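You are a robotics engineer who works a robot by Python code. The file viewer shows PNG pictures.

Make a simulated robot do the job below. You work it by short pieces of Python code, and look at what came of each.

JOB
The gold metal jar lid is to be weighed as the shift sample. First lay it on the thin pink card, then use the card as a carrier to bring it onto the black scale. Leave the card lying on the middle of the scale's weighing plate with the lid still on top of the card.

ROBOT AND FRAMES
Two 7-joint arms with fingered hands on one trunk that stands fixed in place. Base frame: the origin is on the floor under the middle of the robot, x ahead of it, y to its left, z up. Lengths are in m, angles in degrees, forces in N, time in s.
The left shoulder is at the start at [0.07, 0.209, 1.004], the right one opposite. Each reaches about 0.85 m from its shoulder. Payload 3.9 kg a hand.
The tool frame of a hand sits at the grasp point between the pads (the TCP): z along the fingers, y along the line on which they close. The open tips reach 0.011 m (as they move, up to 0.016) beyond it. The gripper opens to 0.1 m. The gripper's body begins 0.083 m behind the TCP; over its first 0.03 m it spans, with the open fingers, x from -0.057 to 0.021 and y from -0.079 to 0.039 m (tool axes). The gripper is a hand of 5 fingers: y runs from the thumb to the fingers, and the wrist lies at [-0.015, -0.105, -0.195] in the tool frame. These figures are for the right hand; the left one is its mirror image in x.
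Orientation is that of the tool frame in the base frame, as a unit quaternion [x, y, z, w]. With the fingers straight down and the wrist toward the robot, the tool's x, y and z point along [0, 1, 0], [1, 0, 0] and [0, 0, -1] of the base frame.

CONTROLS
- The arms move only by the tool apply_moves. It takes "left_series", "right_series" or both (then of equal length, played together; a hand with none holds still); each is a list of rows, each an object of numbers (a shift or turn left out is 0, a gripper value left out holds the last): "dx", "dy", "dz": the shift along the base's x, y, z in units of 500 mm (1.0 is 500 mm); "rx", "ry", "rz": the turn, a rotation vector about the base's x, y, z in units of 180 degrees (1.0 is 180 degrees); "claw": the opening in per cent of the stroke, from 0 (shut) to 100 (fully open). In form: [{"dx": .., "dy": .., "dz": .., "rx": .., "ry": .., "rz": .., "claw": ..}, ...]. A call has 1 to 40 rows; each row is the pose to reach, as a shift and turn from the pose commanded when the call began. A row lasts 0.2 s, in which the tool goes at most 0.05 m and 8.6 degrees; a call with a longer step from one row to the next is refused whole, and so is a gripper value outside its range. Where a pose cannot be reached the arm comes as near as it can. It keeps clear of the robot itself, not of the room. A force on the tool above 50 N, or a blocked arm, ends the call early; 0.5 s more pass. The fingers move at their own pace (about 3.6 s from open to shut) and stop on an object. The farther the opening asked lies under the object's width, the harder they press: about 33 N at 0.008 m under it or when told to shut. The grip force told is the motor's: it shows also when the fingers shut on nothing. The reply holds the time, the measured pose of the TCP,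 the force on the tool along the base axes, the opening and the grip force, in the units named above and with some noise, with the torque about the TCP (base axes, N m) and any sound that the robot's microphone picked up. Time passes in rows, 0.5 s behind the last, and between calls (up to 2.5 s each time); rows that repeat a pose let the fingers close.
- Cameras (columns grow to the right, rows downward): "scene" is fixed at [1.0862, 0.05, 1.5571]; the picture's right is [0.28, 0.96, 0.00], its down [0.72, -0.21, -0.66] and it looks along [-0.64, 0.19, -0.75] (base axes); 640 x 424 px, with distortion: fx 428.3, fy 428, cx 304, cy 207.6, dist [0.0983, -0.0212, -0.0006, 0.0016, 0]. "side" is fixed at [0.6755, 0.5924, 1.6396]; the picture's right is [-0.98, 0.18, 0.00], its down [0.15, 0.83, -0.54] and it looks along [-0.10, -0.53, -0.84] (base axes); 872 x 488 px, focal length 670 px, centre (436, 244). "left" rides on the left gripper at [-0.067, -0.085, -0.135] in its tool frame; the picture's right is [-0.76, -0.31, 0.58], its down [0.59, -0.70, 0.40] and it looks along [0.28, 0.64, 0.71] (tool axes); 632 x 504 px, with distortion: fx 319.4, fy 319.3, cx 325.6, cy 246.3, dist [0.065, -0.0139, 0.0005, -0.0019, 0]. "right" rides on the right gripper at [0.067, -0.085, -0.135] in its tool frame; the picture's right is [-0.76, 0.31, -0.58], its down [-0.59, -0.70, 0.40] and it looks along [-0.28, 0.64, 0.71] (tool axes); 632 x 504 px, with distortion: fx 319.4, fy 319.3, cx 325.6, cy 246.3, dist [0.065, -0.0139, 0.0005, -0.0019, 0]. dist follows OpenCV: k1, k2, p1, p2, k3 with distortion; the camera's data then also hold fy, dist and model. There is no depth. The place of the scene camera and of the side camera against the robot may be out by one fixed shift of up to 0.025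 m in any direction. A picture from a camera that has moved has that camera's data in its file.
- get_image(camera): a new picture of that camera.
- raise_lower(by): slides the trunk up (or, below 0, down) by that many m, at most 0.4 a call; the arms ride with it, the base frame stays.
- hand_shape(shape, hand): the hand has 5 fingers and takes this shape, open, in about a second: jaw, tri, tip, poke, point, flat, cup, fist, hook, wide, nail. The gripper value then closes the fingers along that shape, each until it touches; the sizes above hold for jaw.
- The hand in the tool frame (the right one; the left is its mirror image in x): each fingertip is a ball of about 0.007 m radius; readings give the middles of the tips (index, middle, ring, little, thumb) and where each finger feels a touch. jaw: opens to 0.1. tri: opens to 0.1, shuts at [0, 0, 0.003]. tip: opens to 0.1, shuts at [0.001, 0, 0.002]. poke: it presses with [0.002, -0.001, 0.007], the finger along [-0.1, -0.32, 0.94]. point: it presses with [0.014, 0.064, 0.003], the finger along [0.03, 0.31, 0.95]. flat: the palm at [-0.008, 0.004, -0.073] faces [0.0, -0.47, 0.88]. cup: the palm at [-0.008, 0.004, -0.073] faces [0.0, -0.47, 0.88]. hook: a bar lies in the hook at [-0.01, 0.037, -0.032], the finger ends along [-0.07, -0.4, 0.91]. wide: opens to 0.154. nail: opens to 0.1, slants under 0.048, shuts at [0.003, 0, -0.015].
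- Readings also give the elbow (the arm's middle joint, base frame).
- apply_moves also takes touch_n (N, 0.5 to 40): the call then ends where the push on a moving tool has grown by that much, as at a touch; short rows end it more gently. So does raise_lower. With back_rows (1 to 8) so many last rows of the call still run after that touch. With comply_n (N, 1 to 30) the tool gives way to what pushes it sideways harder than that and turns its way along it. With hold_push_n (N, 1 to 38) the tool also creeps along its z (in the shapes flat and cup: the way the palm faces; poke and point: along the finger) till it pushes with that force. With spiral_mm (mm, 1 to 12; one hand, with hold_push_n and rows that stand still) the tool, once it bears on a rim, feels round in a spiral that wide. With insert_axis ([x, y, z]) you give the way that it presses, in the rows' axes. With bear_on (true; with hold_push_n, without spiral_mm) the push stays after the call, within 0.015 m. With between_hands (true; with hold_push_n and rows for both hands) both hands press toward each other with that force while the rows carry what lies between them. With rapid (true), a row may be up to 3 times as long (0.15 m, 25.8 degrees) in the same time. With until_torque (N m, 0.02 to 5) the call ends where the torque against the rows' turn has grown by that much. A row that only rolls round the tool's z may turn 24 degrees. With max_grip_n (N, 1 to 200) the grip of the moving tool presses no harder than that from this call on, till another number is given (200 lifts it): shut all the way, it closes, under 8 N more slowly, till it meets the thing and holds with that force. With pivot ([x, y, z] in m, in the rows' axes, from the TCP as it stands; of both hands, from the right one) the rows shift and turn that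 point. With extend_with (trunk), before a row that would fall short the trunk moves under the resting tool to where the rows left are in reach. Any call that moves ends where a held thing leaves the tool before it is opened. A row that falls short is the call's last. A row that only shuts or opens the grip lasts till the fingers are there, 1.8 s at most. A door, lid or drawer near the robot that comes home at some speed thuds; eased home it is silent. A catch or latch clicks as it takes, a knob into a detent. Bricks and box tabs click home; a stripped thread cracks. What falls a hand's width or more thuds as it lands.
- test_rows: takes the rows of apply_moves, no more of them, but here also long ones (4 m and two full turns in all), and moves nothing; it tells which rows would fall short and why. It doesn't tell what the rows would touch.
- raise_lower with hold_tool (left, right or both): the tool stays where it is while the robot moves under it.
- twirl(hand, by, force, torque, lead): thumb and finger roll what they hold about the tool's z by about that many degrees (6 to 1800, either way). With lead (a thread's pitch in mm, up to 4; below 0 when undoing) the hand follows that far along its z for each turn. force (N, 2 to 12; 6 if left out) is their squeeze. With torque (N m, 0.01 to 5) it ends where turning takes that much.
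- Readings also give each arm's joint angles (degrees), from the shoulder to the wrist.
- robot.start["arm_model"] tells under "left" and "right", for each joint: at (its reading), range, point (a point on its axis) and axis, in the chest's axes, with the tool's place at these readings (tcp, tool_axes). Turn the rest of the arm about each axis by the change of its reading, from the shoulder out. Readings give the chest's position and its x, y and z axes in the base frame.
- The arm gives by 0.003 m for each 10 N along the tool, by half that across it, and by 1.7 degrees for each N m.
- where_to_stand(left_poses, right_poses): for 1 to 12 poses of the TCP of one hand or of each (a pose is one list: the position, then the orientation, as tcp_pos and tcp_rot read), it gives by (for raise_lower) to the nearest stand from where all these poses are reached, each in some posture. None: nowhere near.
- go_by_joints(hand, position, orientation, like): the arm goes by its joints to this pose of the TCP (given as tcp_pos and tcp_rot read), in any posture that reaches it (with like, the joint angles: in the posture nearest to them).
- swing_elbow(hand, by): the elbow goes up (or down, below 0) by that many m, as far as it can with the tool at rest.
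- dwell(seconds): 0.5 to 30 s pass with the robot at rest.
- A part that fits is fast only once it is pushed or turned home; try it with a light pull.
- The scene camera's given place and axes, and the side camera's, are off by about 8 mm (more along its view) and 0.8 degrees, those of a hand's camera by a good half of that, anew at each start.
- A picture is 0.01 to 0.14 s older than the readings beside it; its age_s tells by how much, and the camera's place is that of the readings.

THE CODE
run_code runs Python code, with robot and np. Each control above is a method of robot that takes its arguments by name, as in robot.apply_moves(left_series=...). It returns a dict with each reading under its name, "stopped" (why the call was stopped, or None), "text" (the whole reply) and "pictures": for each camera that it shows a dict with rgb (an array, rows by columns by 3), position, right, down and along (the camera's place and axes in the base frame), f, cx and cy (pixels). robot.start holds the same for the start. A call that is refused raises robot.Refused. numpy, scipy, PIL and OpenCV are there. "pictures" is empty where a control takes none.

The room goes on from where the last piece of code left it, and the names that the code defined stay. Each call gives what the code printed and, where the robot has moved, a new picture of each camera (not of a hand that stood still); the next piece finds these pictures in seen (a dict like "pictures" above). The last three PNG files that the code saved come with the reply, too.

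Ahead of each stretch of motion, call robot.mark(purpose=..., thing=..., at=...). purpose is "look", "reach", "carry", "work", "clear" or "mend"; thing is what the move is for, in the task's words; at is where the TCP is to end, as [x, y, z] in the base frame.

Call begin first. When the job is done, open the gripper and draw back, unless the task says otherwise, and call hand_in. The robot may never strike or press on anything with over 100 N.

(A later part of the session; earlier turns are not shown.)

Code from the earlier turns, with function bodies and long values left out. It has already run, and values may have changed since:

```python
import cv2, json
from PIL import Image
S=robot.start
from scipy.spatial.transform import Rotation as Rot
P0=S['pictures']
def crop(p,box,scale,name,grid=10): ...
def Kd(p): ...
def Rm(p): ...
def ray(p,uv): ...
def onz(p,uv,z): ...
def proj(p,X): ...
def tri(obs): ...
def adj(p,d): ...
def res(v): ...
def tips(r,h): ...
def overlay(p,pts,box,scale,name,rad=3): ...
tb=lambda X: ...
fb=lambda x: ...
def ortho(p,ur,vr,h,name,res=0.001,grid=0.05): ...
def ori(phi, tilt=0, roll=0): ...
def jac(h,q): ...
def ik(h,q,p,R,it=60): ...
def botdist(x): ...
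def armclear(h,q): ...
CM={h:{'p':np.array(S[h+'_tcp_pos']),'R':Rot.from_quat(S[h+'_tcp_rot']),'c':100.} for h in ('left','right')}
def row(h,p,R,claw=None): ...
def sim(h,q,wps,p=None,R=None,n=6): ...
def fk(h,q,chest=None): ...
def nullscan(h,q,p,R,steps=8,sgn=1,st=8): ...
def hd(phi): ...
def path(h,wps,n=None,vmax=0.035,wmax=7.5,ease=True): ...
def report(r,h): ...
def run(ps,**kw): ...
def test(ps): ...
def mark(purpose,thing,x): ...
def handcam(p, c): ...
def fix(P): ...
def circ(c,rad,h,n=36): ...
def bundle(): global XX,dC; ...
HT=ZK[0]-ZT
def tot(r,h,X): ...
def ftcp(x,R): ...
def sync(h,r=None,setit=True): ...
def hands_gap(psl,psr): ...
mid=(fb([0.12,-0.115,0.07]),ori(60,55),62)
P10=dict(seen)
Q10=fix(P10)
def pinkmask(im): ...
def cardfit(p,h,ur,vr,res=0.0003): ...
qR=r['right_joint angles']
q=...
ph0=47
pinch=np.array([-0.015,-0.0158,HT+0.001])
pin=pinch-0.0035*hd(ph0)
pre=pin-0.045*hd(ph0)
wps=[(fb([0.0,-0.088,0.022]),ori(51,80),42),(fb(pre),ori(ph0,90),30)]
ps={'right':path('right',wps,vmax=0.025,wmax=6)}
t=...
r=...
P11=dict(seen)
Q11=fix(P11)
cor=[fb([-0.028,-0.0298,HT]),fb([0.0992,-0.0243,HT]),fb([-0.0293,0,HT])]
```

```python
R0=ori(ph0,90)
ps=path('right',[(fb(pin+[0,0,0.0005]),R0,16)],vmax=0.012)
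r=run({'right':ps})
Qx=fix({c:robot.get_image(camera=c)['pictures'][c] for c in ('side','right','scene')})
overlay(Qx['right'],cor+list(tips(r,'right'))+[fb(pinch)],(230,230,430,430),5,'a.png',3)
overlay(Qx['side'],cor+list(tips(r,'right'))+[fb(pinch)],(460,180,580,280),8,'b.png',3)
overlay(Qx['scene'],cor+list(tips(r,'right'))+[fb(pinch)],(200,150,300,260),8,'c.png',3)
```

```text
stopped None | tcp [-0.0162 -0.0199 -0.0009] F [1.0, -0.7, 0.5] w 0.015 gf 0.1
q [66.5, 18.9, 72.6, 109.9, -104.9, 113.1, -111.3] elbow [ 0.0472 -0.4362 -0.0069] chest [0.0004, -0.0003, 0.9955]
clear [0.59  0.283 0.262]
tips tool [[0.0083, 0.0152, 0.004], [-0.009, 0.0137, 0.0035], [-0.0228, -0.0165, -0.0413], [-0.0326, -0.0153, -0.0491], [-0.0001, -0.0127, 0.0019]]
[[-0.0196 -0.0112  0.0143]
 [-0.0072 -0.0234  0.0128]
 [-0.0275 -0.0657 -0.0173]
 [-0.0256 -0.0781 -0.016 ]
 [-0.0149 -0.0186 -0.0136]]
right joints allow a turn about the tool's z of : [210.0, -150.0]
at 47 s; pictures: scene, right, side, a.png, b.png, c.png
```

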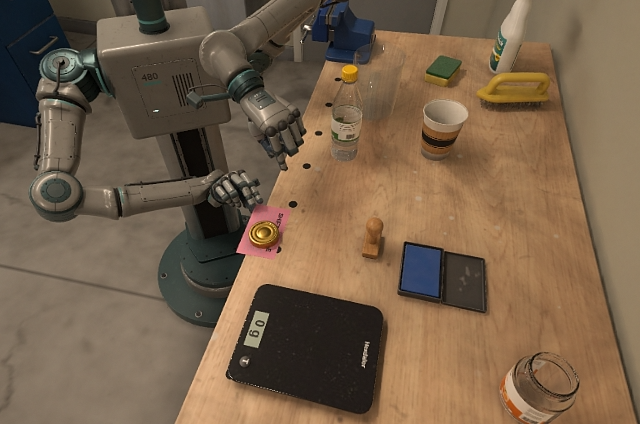

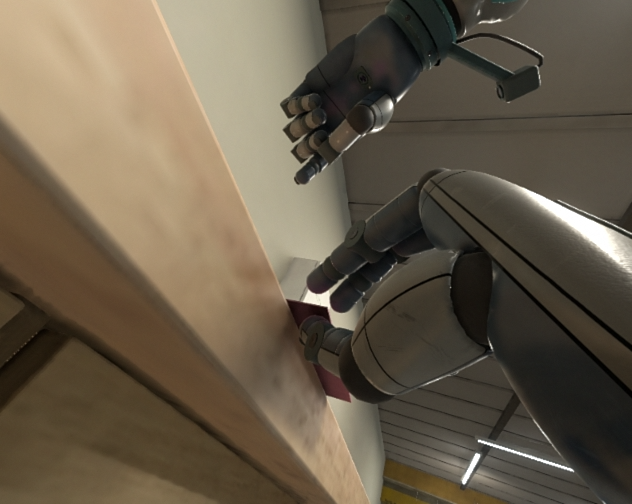

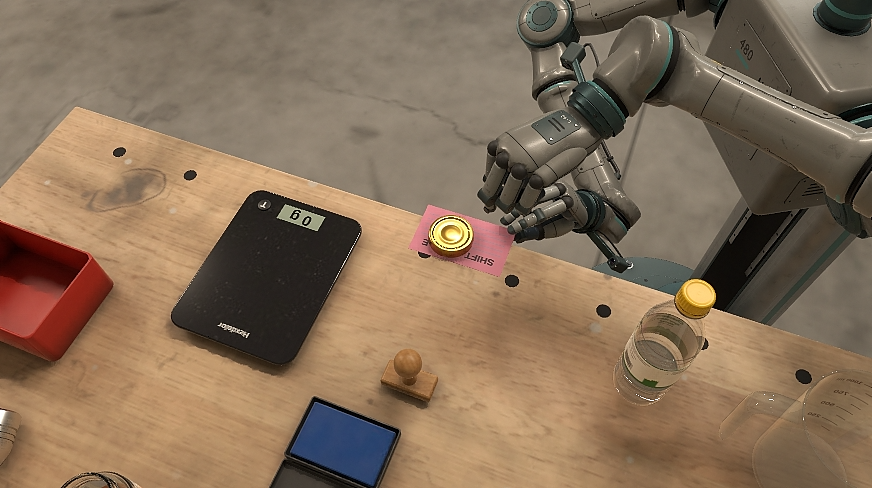

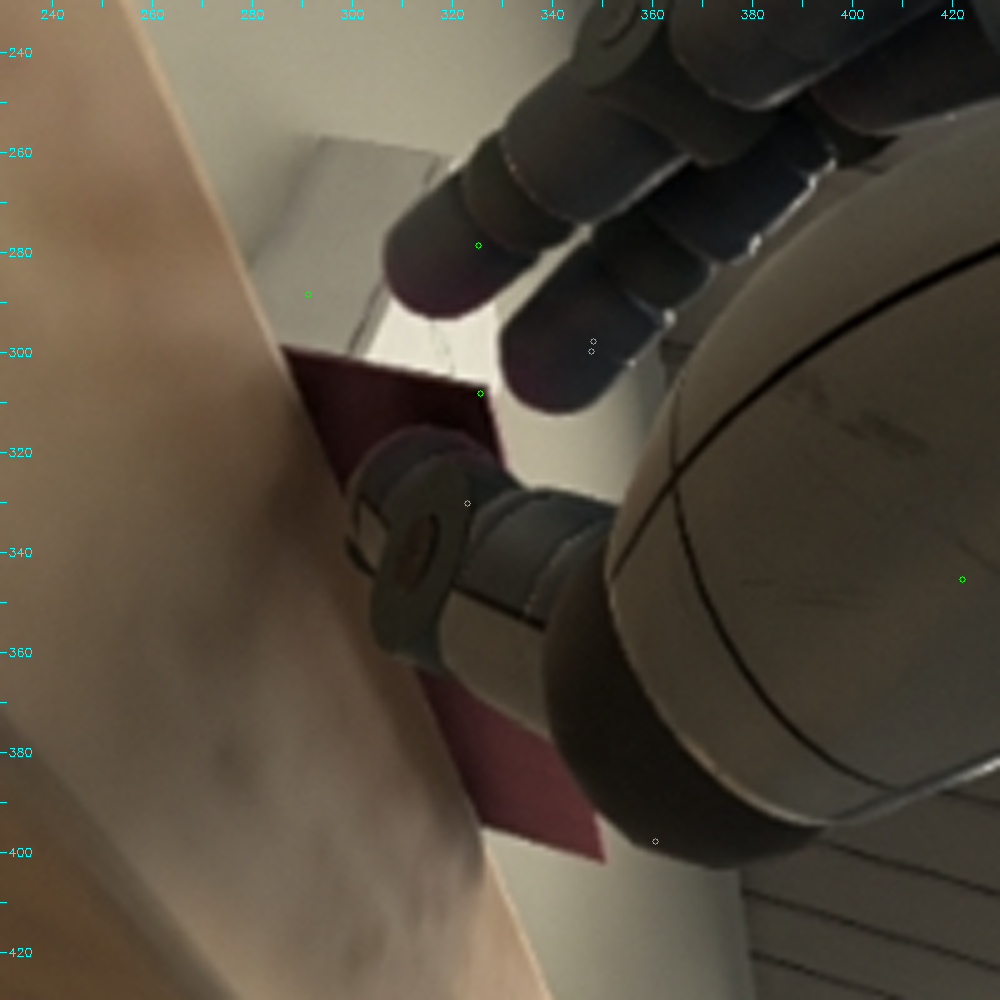

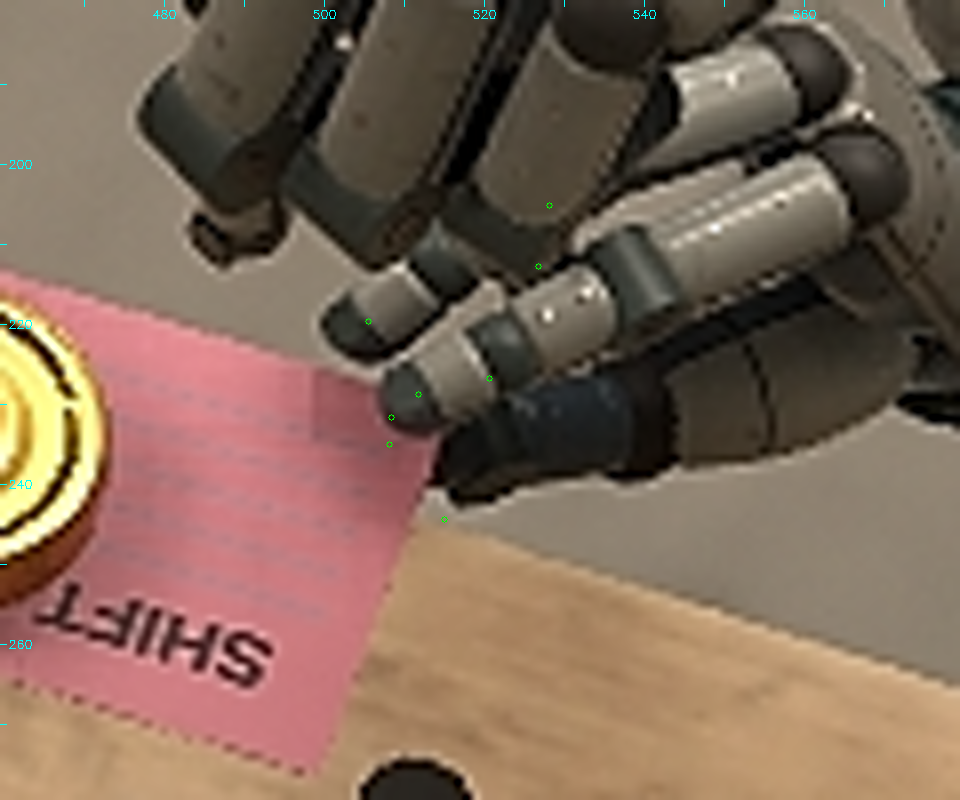

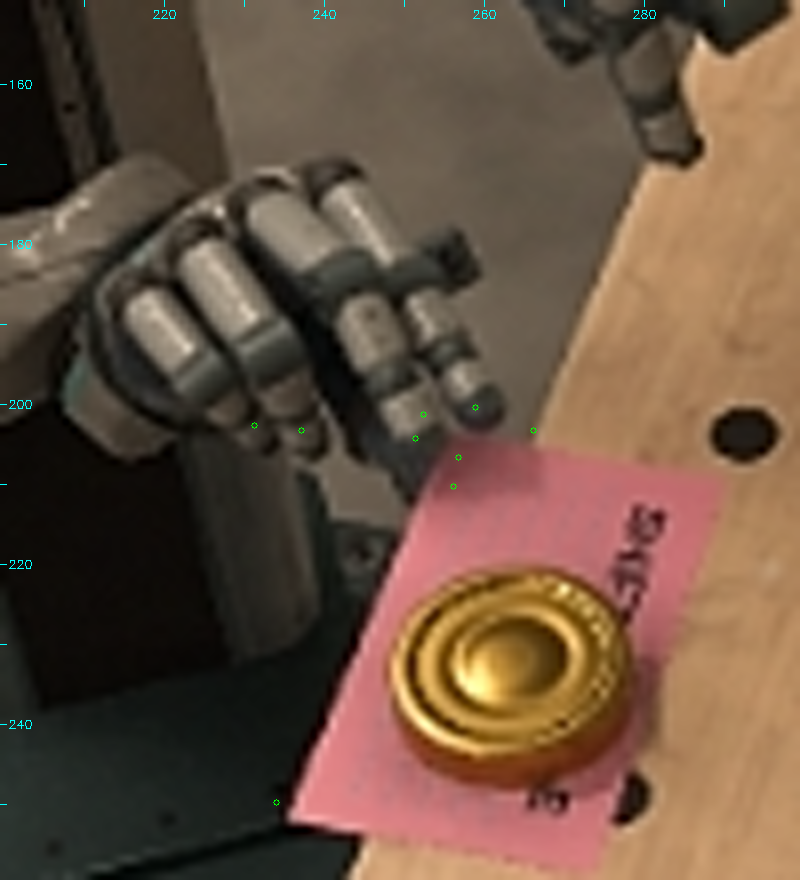

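```python
MOUNT={h:(Rot.from_quat(S[h+'_tcp_rot']).inv().apply(P0[h]['position']-S[h+'_tcp_pos']),Rot.from_quat(S[h+'_tcp_rot']).inv().as_matrix()@Rm(P0[h])) for h in ('left','right')}
def tcp_from(p,h):
    R=Rm(p)@MOUNT[h][1].T;return p['position']-R@MOUNT[h][0],Rot.from_matrix(R)
print(MOUNT['right'][0])
for k in range(5):
    p=robot.get_image(camera='right')['pictures']['right'];print(tb(tcp_from(p,'right')[0]))
def snap(cs=('side','scene','left','right')): return fix({c:robot.get_image(camera=c)['pictures'][c] for c in cs})
Qx=snap()
for c in ('side','scene'): cardfit(Qx[c],HT,(-0.06,0.14),(-0.05,0.09))
print(tb(tri([(Qx['right'],(326.8,306.8)),(Qx['scene'],(255.5,203.5))])[0]), tb(tri([(Qx['right'],(350.5,402)),(Qx['scene'],(235.2,252.2))])[0]))
ortho(Qx['side'],(-0.08,0.12),(-0.08,0.07),HT,'a.png',res=0.0002,grid=0.01)
ortho(Qx['right'],(-0.08,0.12),(-0.08,0.07),HT,'b.png',res=0.0002,grid=0.01)
Image.fromarray(Qx['left']['rgb']).save('c.png')
print(r['text'])
```

```text
[ 0.0658 -0.0841 -0.1354]
[-0.0162 -0.016  -0.0019]
[-0.0162 -0.016  -0.0019]
[-0.0162 -0.016  -0.0019]
[-0.0162 -0.016  -0.0019]
[-0.0162 -0.016  -0.0019]
centre [38.9 16.8] size [127.9  77.4] ang 0.9 [[-25.600000381469727, 54.599998474121094], [-24.399999618530273, -22.899999618530273], [103.5, -20.899999618530273], [102.30000305175781, 56.5]]
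centre [39.  16.5] size [131.5  78.1] ang 0.6 [[-27.100000381469727, 54.900001525878906], [-26.299999237060547, -23.200000762939453], [105.0999984741211, -21.899999618530273], [104.4000015258789, 56.20000076293945]]
[-0.0295 -0.023  -0.0091] [ 0.1021 -0.0193 -0.0056]
clock: 46.6
left_tcp_pos: [0.5333, 0.1725, 1.0226]
left_tcp_rot: [0.561, 0.798, 0.199, 0.095]
left_wrist_force: [0.2, 0.2, -0.3]
left_torque: [0.04, -0.04, 0.0]
left_grip_width: 0.0
left_gripper_force: 0.1
left_shape: poke
left_fingertips: [[-0.0027, 0.001, -0.0005], [0.0094, -0.0115, -0.0322], [0.023, -0.0175, -0.0404], [0.0335, -0.0157, -0.0484], [-0.007, -0.004, -0.039]]
left_joint angles: [155.7, 44.5, 51.3, 124.0, -81.6, -94.9, 119.0]
left_elbow: [0.1759, 0.3931, 1.189]
right_tcp_pos: [0.4862, 0.115, 0.8816]
right_tcp_rot: [0.426, 0.566, 0.564, 0.425]
right_wrist_force: [1.0, -0.7, 0.5]
right_torque: [0.03, 0.02, 0.04]
right_grip_width: 0.015
right_gripper_force: 0.1
right_shape: tri
right_fingertips: [[0.0083, 0.0152, 0.004], [-0.009, 0.0137, 0.0035], [-0.0228, -0.0165, -0.0413], [-0.0326, -0.0153, -0.0491], [-0.0001, -0.0127, 0.0019]]
right_joint angles: [66.5, 18.9, 72.6, 109.9, -104.9, 113.1, -111.3]
right_elbow: [0.3245, -0.2739, 0.8756]
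right joints allow a turn about the tool's z of: [210.0, -150.0]
trunk travel left (down, up): [-0.638, 0.202]
chest position: [0.0004, -0.0003, 0.9955]
chest axes: [[1.0, 0.0, 0.0], [0.0, 1.0, 0.0], [0.0, 0.0, 1.0]]
at 47 s; pictures: a.png, b.png, c.png
```

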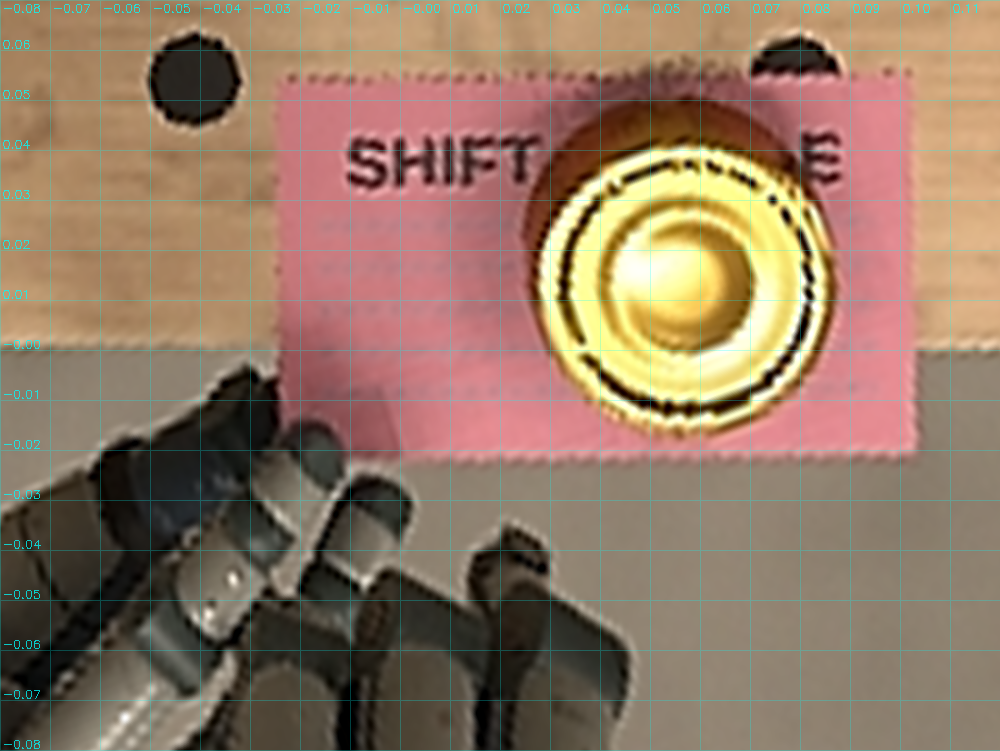

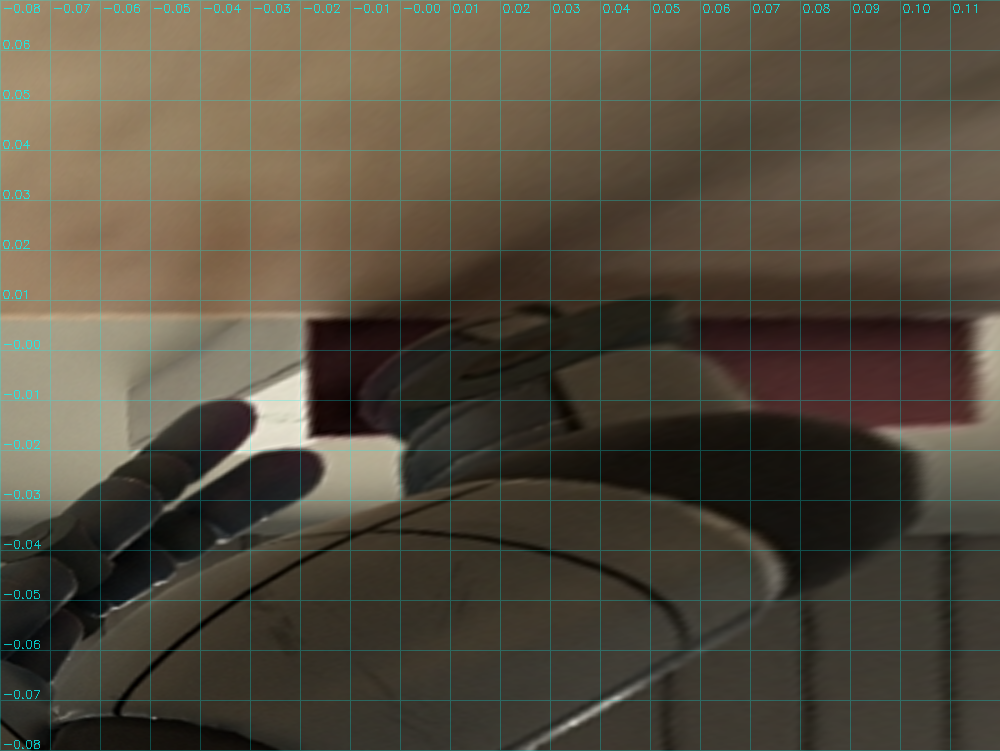

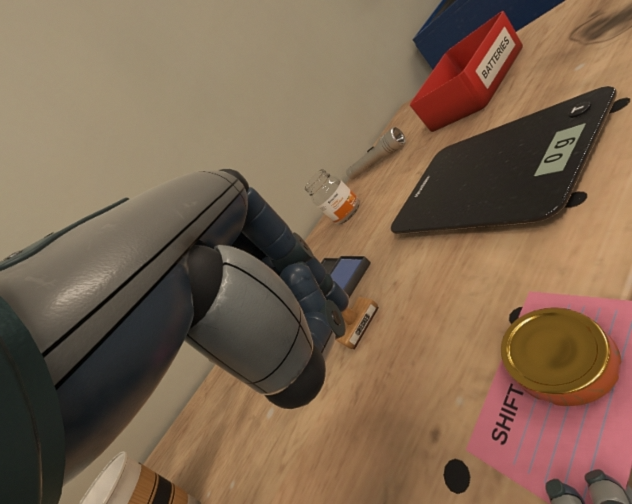

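```python
ph0=58;R0=ori(ph0,90)
pinch=np.array([-0.0095,-0.0132,HT+0.0005]);pin=pinch-0.0035*hd(ph0)
print(tb(CM['right']['p']),pin)
ps=[(CM['right']['p'],CM['right']['R'],25)]+path('right',[(fb(pin),R0)],n=4)
test({'right':ps})
mark('mend','thin pink card',pin)
r=run({'right':ps})
Qx=snap()
for c in ('side','scene'): cardfit(Qx[c],HT,(-0.06,0.14),(-0.05,0.09))
print(tb(tcp_from(robot.get_image(camera='right')['pictures']['right'],'right')[0]))
T=CM['right']['p']+R0.apply(r['right_fingertips'])
overlay(Qx['right'],T,(230,230,430,430),5,'a.png',3)
overlay(Qx['side'],T,(460,180,580,280),8,'b.png',3)
overlay(Qx['left'],T,(460,380,632,504),6,'c.png',3)
```

```text
[-0.0174 -0.0184 -0.0007] [-0.0114 -0.0162 -0.0017]
every row is in reach
stopped None | tcp [-0.0126 -0.0163 -0.0025] F [0.6, 0.3, -0.4] w 0.0244 gf 0.0
q [74.1, 23.1, 66.4, 111.3, -101.0, 105.8, -94.6] elbow [ 0.0653 -0.4541  0.0276] chest [0.0004, -0.0003, 0.9955]
clear [0.6   0.311 0.286]
tips tool [[0.008, 0.0183, 0.004], [-0.0091, 0.0194, 0.0039], [-0.0234, -0.0161, -0.0406], [-0.0326, -0.0153, -0.0491], [0.0004, -0.0199, 0.0029]]
[[-0.0173 -0.0086  0.0158]
 [-0.0029 -0.0178  0.0169]
 [-0.0143 -0.0632 -0.0185]
 [-0.011  -0.0753 -0.0176]
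 [-0.0114 -0.0137 -0.0224]]
right joints allow a turn about the tool's z of : [210.0, -160.0]
centre [38.8 16.6] size [127.7  77.6] ang 1.1 [[-25.799999237060547, 54.099998474121094], [-24.299999237060547, -23.5], [103.4000015258789, -21.0], [101.9000015258789, 56.599998474121094]]
centre [39.6 16.4] size [130.3  78.1] ang 0.7 [[-26.100000381469727, 54.599998474121094], [-25.100000381469727, -23.5], [105.19999694824219, -21.899999618530273], [104.19999694824219, 56.20000076293945]]
[-0.011  -0.0144 -0.0032]
at 48 s; pictures: scene, right, side, a.png, b.png, c.png
```

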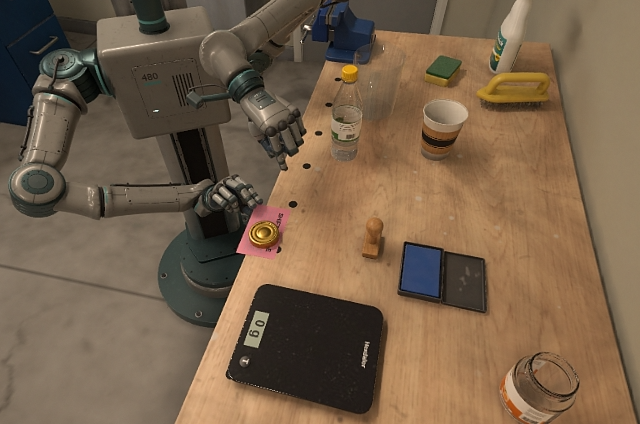

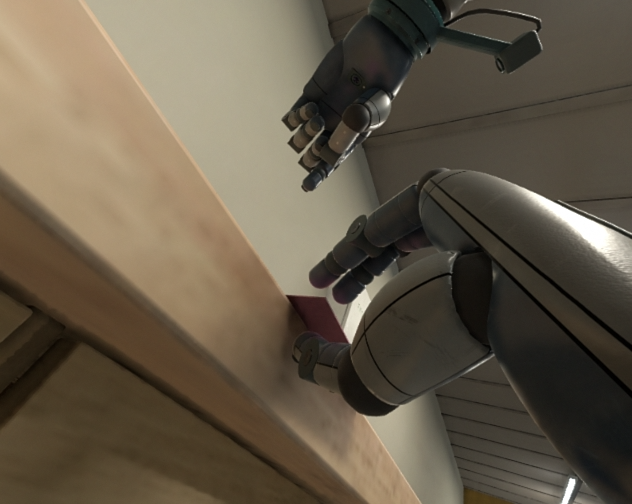

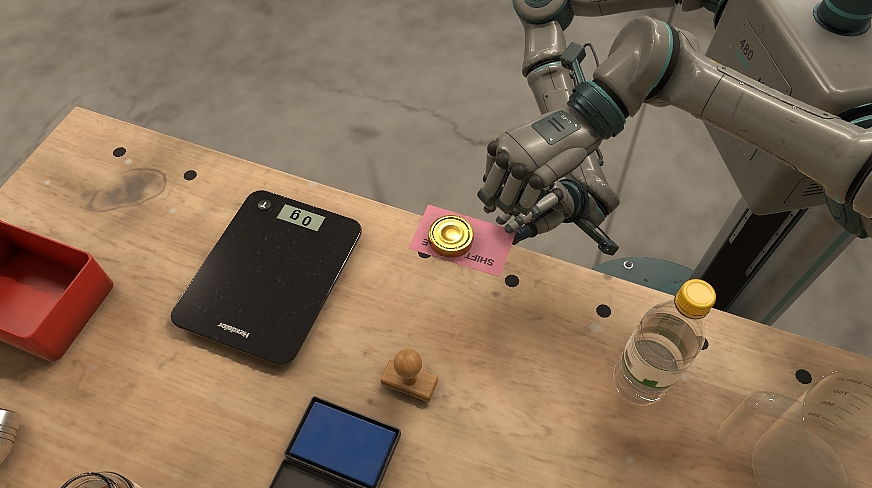

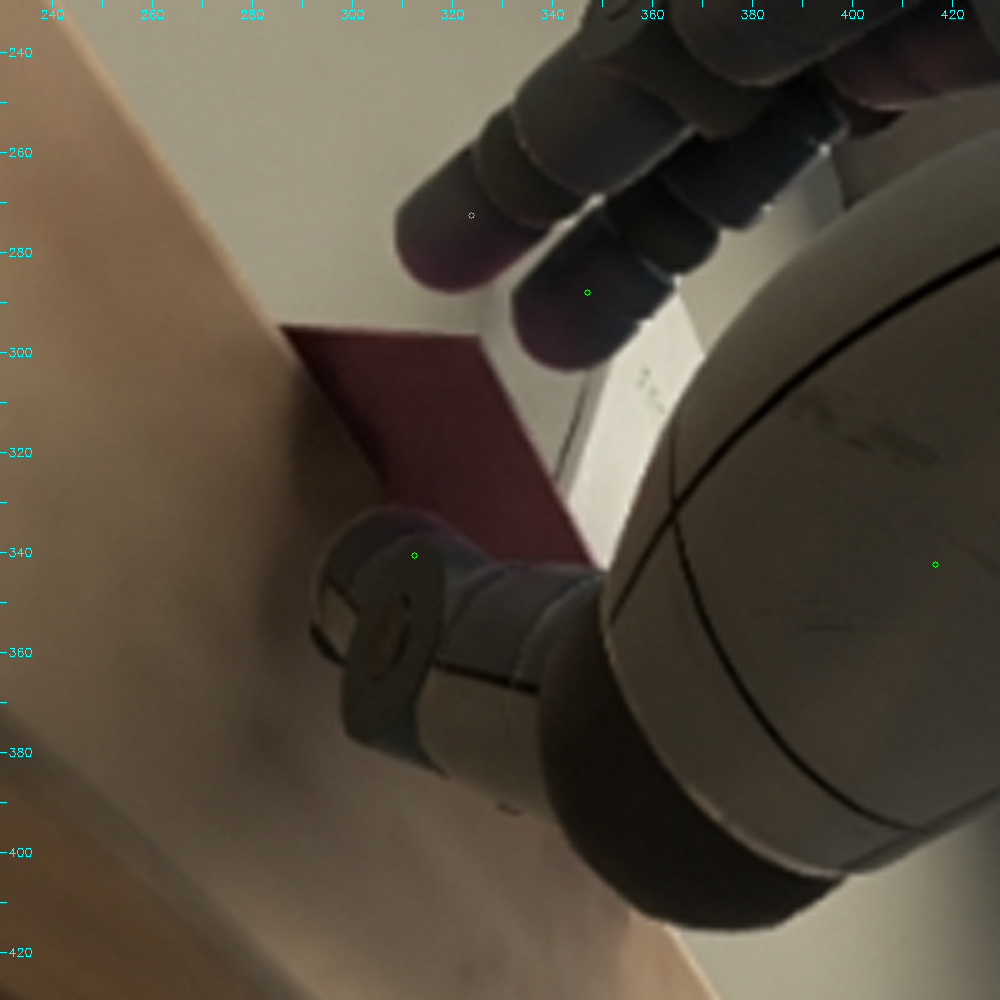

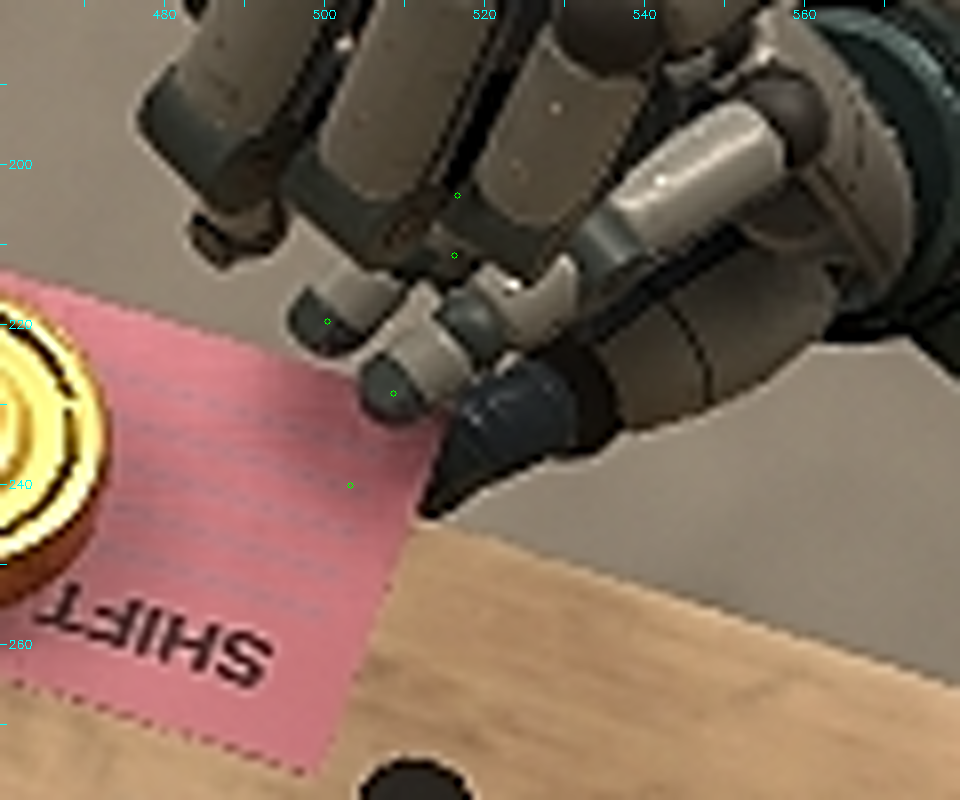

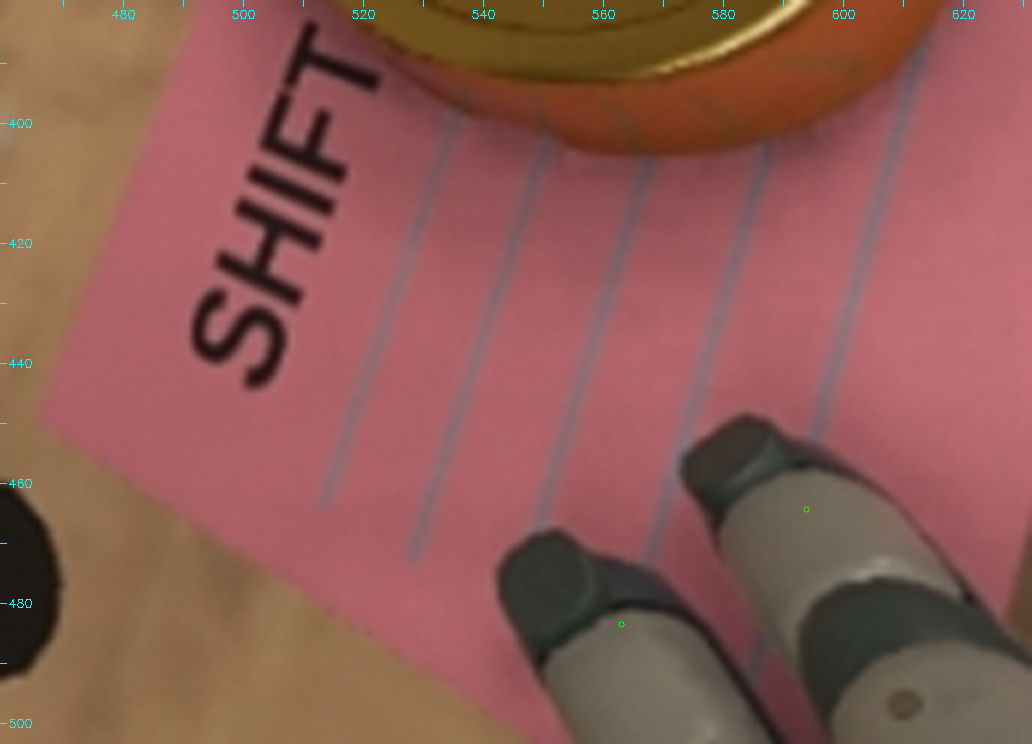

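```python
p=fb(pin+[0,0,0.001])
mark('reach','thin pink card',tb(p))
r=run({'right':[(p,R0,14),(p,R0,0),(p,R0,0),(p,R0,0)]},max_grip_n=22)
Qx=snap()
for c in ('side','scene'): cardfit(Qx[c],HT,(-0.06,0.14),(-0.05,0.09))
T=CM['right']['p']+R0.apply(r['right_fingertips'])
overlay(Qx['right'],T,(230,230,430,430),5,'a.png',3)
overlay(Qx['side'],T,(400,180,580,290),6,'b.png',3)
overlay(Qx['left'],T,(430,270,632,504),4,'c.png',3)
```

```text
stopped None | tcp [-0.0121 -0.0169 -0.0002] F [0.1, 0.6, -0.1] w 0.0 gf 22.7
q [74.2, 23.1, 66.4, 111.5, -100.9, 105.8, -94.8] elbow [ 0.0667 -0.4538  0.0267] chest [0.0004, -0.0003, 0.9955]
clear [0.6   0.311 0.286]
tips tool [[0.0086, 0.0041, 0.0008], [-0.0078, 0.0043, 0.004], [-0.023, -0.0198, -0.0522], [-0.0323, -0.0177, -0.0617], [-0.0005, -0.0062, 0.0022]]
[[-0.0189 -0.0116  0.0039]
 [-0.0033 -0.0176  0.0041]
 [-0.0203 -0.0733 -0.02  ]
 [-0.0174 -0.0863 -0.0179]
 [-0.0105 -0.0153 -0.0064]]
left_mean force : [0.24, 0.15, -0.08]
right_mean force : [0.01, -0.37, 0.22]
right_touch : [[0.0092, -0.0017, 0.0009], [-0.0079, -0.001, 0.0044], None, None, [-0.0009, -0.0019, 0.0023]]
right joints allow a turn about the tool's z of : [200.0, -160.0]
centre [39.4 16.2] size [127.4  77.9] ang 0.7 [[-24.700000762939453, 54.400001525878906], [-23.799999237060547, -23.5], [103.5999984741211, -22.0], [102.69999694824219, 55.900001525878906]]
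centre [40.  16.1] size [127.2  78.1] ang 0.6 [[-24.0, 54.5], [-23.200000762939453, -23.700000762939453], [104.0, -22.299999237060547], [103.0999984741211, 55.79999923706055]]
at 51 s; pictures: scene, right, side, a.png, b.png, c.png
```

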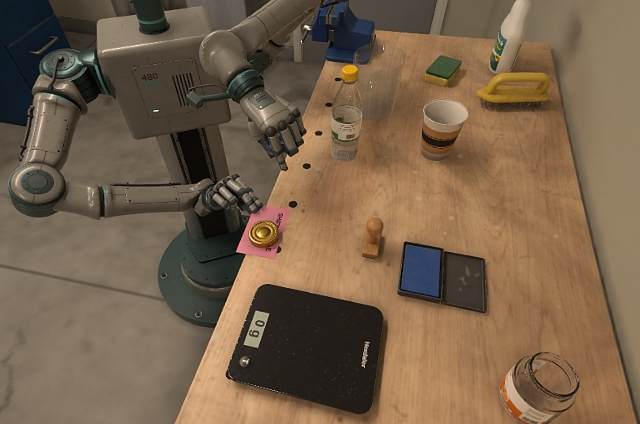

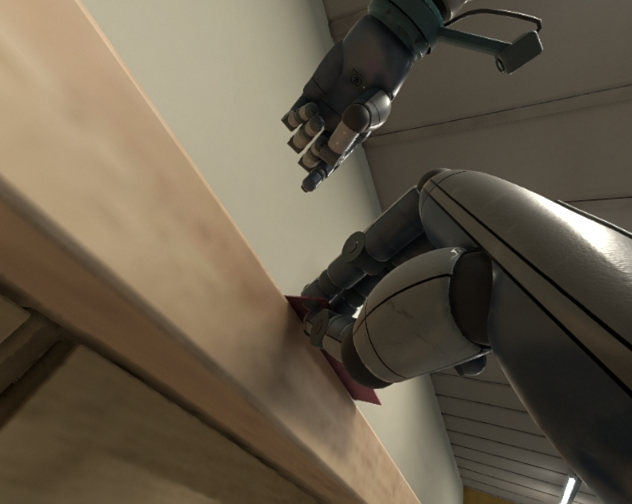

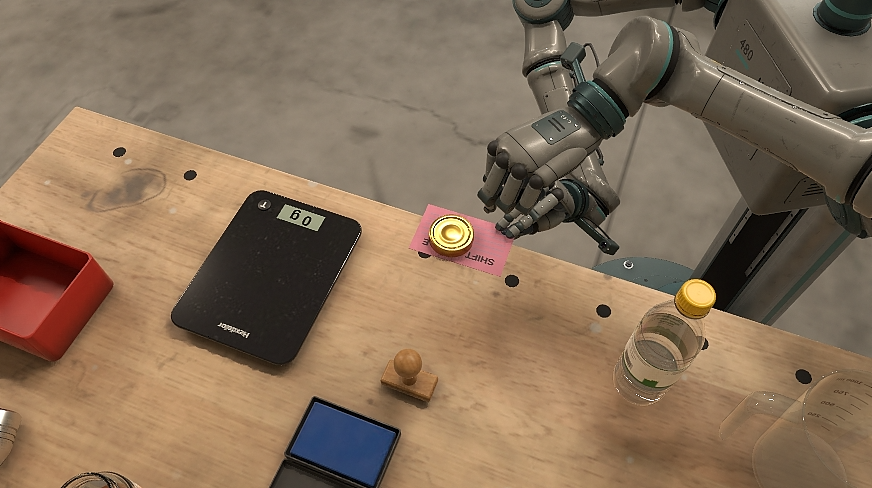

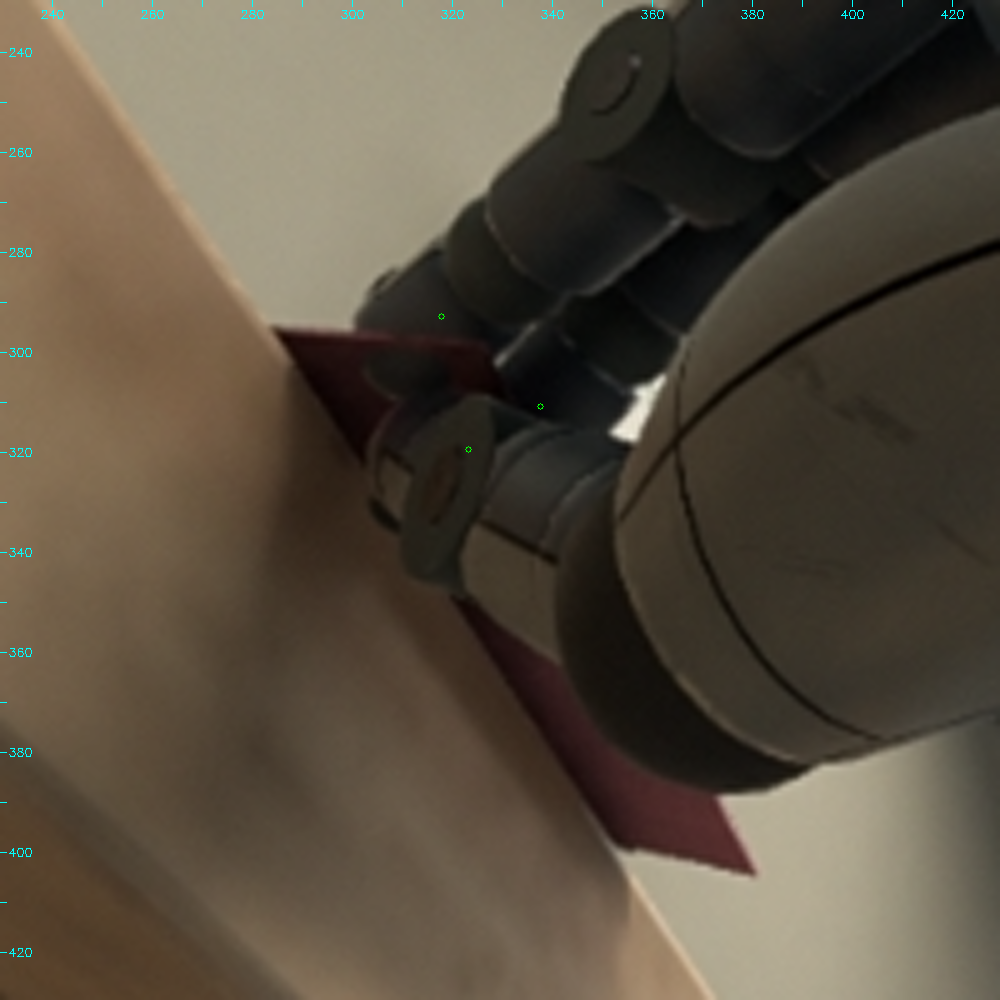

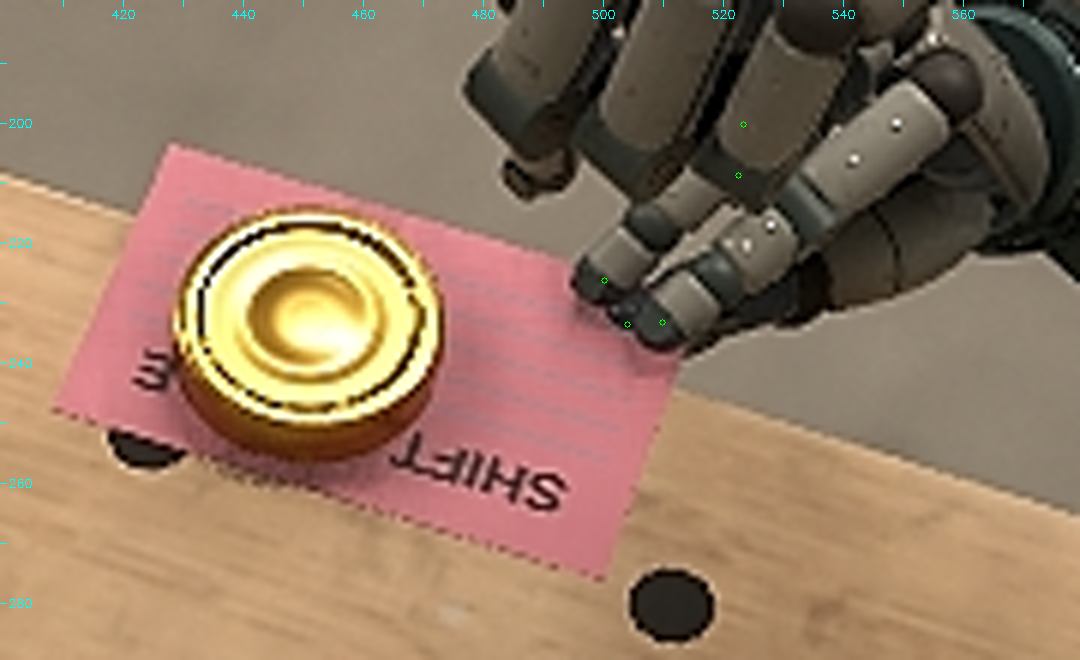

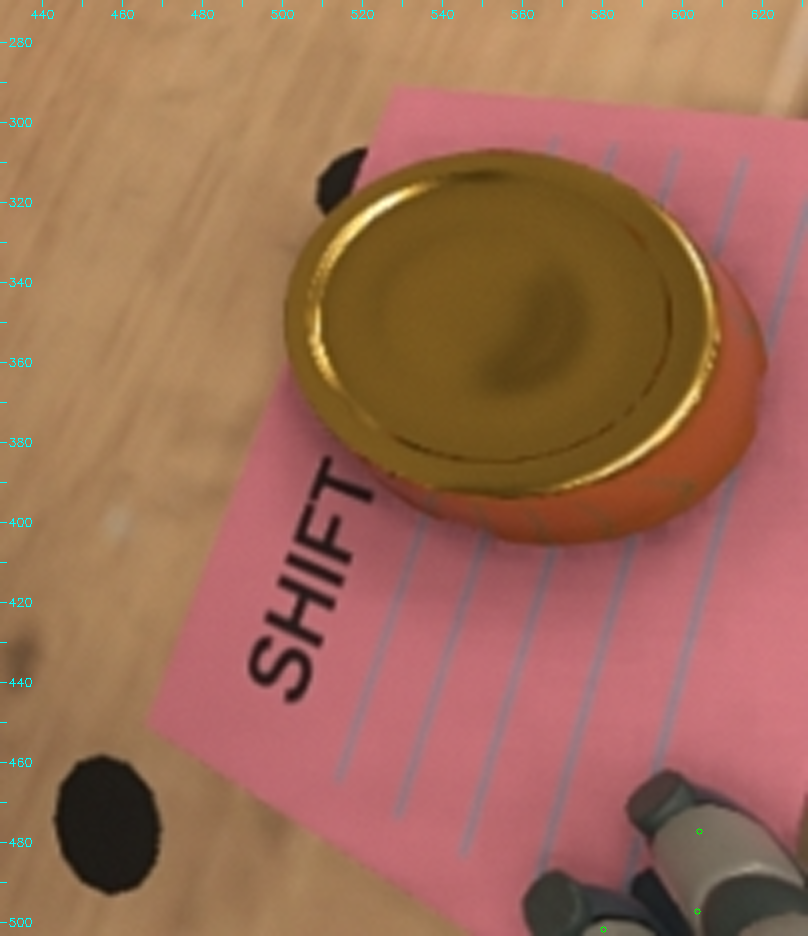

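```python
Pb=snap()
mark('carry','thin pink card with the gold metal jar lid',[0.198,0.0,0.018])
r=run({'right':[(fb(pin+[0,0,0.001+dz]),R0,None) for dz in (0.001,0.003,0.006,0.009,0.011)]})
Qx=snap()
crop(Qx['right'],(230,230,430,430),5,'a.png')
crop(Qx['side'],(400,180,580,290),6,'b.png')
crop(Qx['scene'],(210,170,310,270),9,'c.png')
```

```text
stopped None | tcp [-0.0127 -0.0164  0.0101] F [0.6, 0.1, 0.7] w 0.0 gf 22.0
q [75.4, 23.5, 67.0, 112.8, -99.4, 105.3, -95.3] elbow [ 0.0669 -0.4512  0.0319] chest [0.0004, -0.0003, 0.9955]
clear [0.6   0.31  0.286]
tips tool [[0.0086, 0.0041, 0.0008], [-0.0078, 0.0043, 0.004], [-0.023, -0.0186, -0.055], [-0.0322, -0.0171, -0.0623], [-0.0005, -0.0062, 0.0022]]
[[-0.0195 -0.0112  0.0142]
 [-0.0039 -0.0172  0.0144]
 [-0.0224 -0.0753 -0.0083]
 [-0.0184 -0.0864 -0.0068]
 [-0.0111 -0.0148  0.0039]]
right_touch : [[0.0095, -0.0006, 0.0016], [-0.0068, -0.001, 0.0038], None, None, [0.0004, -0.0006, 0.0022]]
right joints allow a turn about the tool's z of : [200.0, -170.0]
at 52 s; pictures: scene, right, side, a.png, b.png, c.png
```

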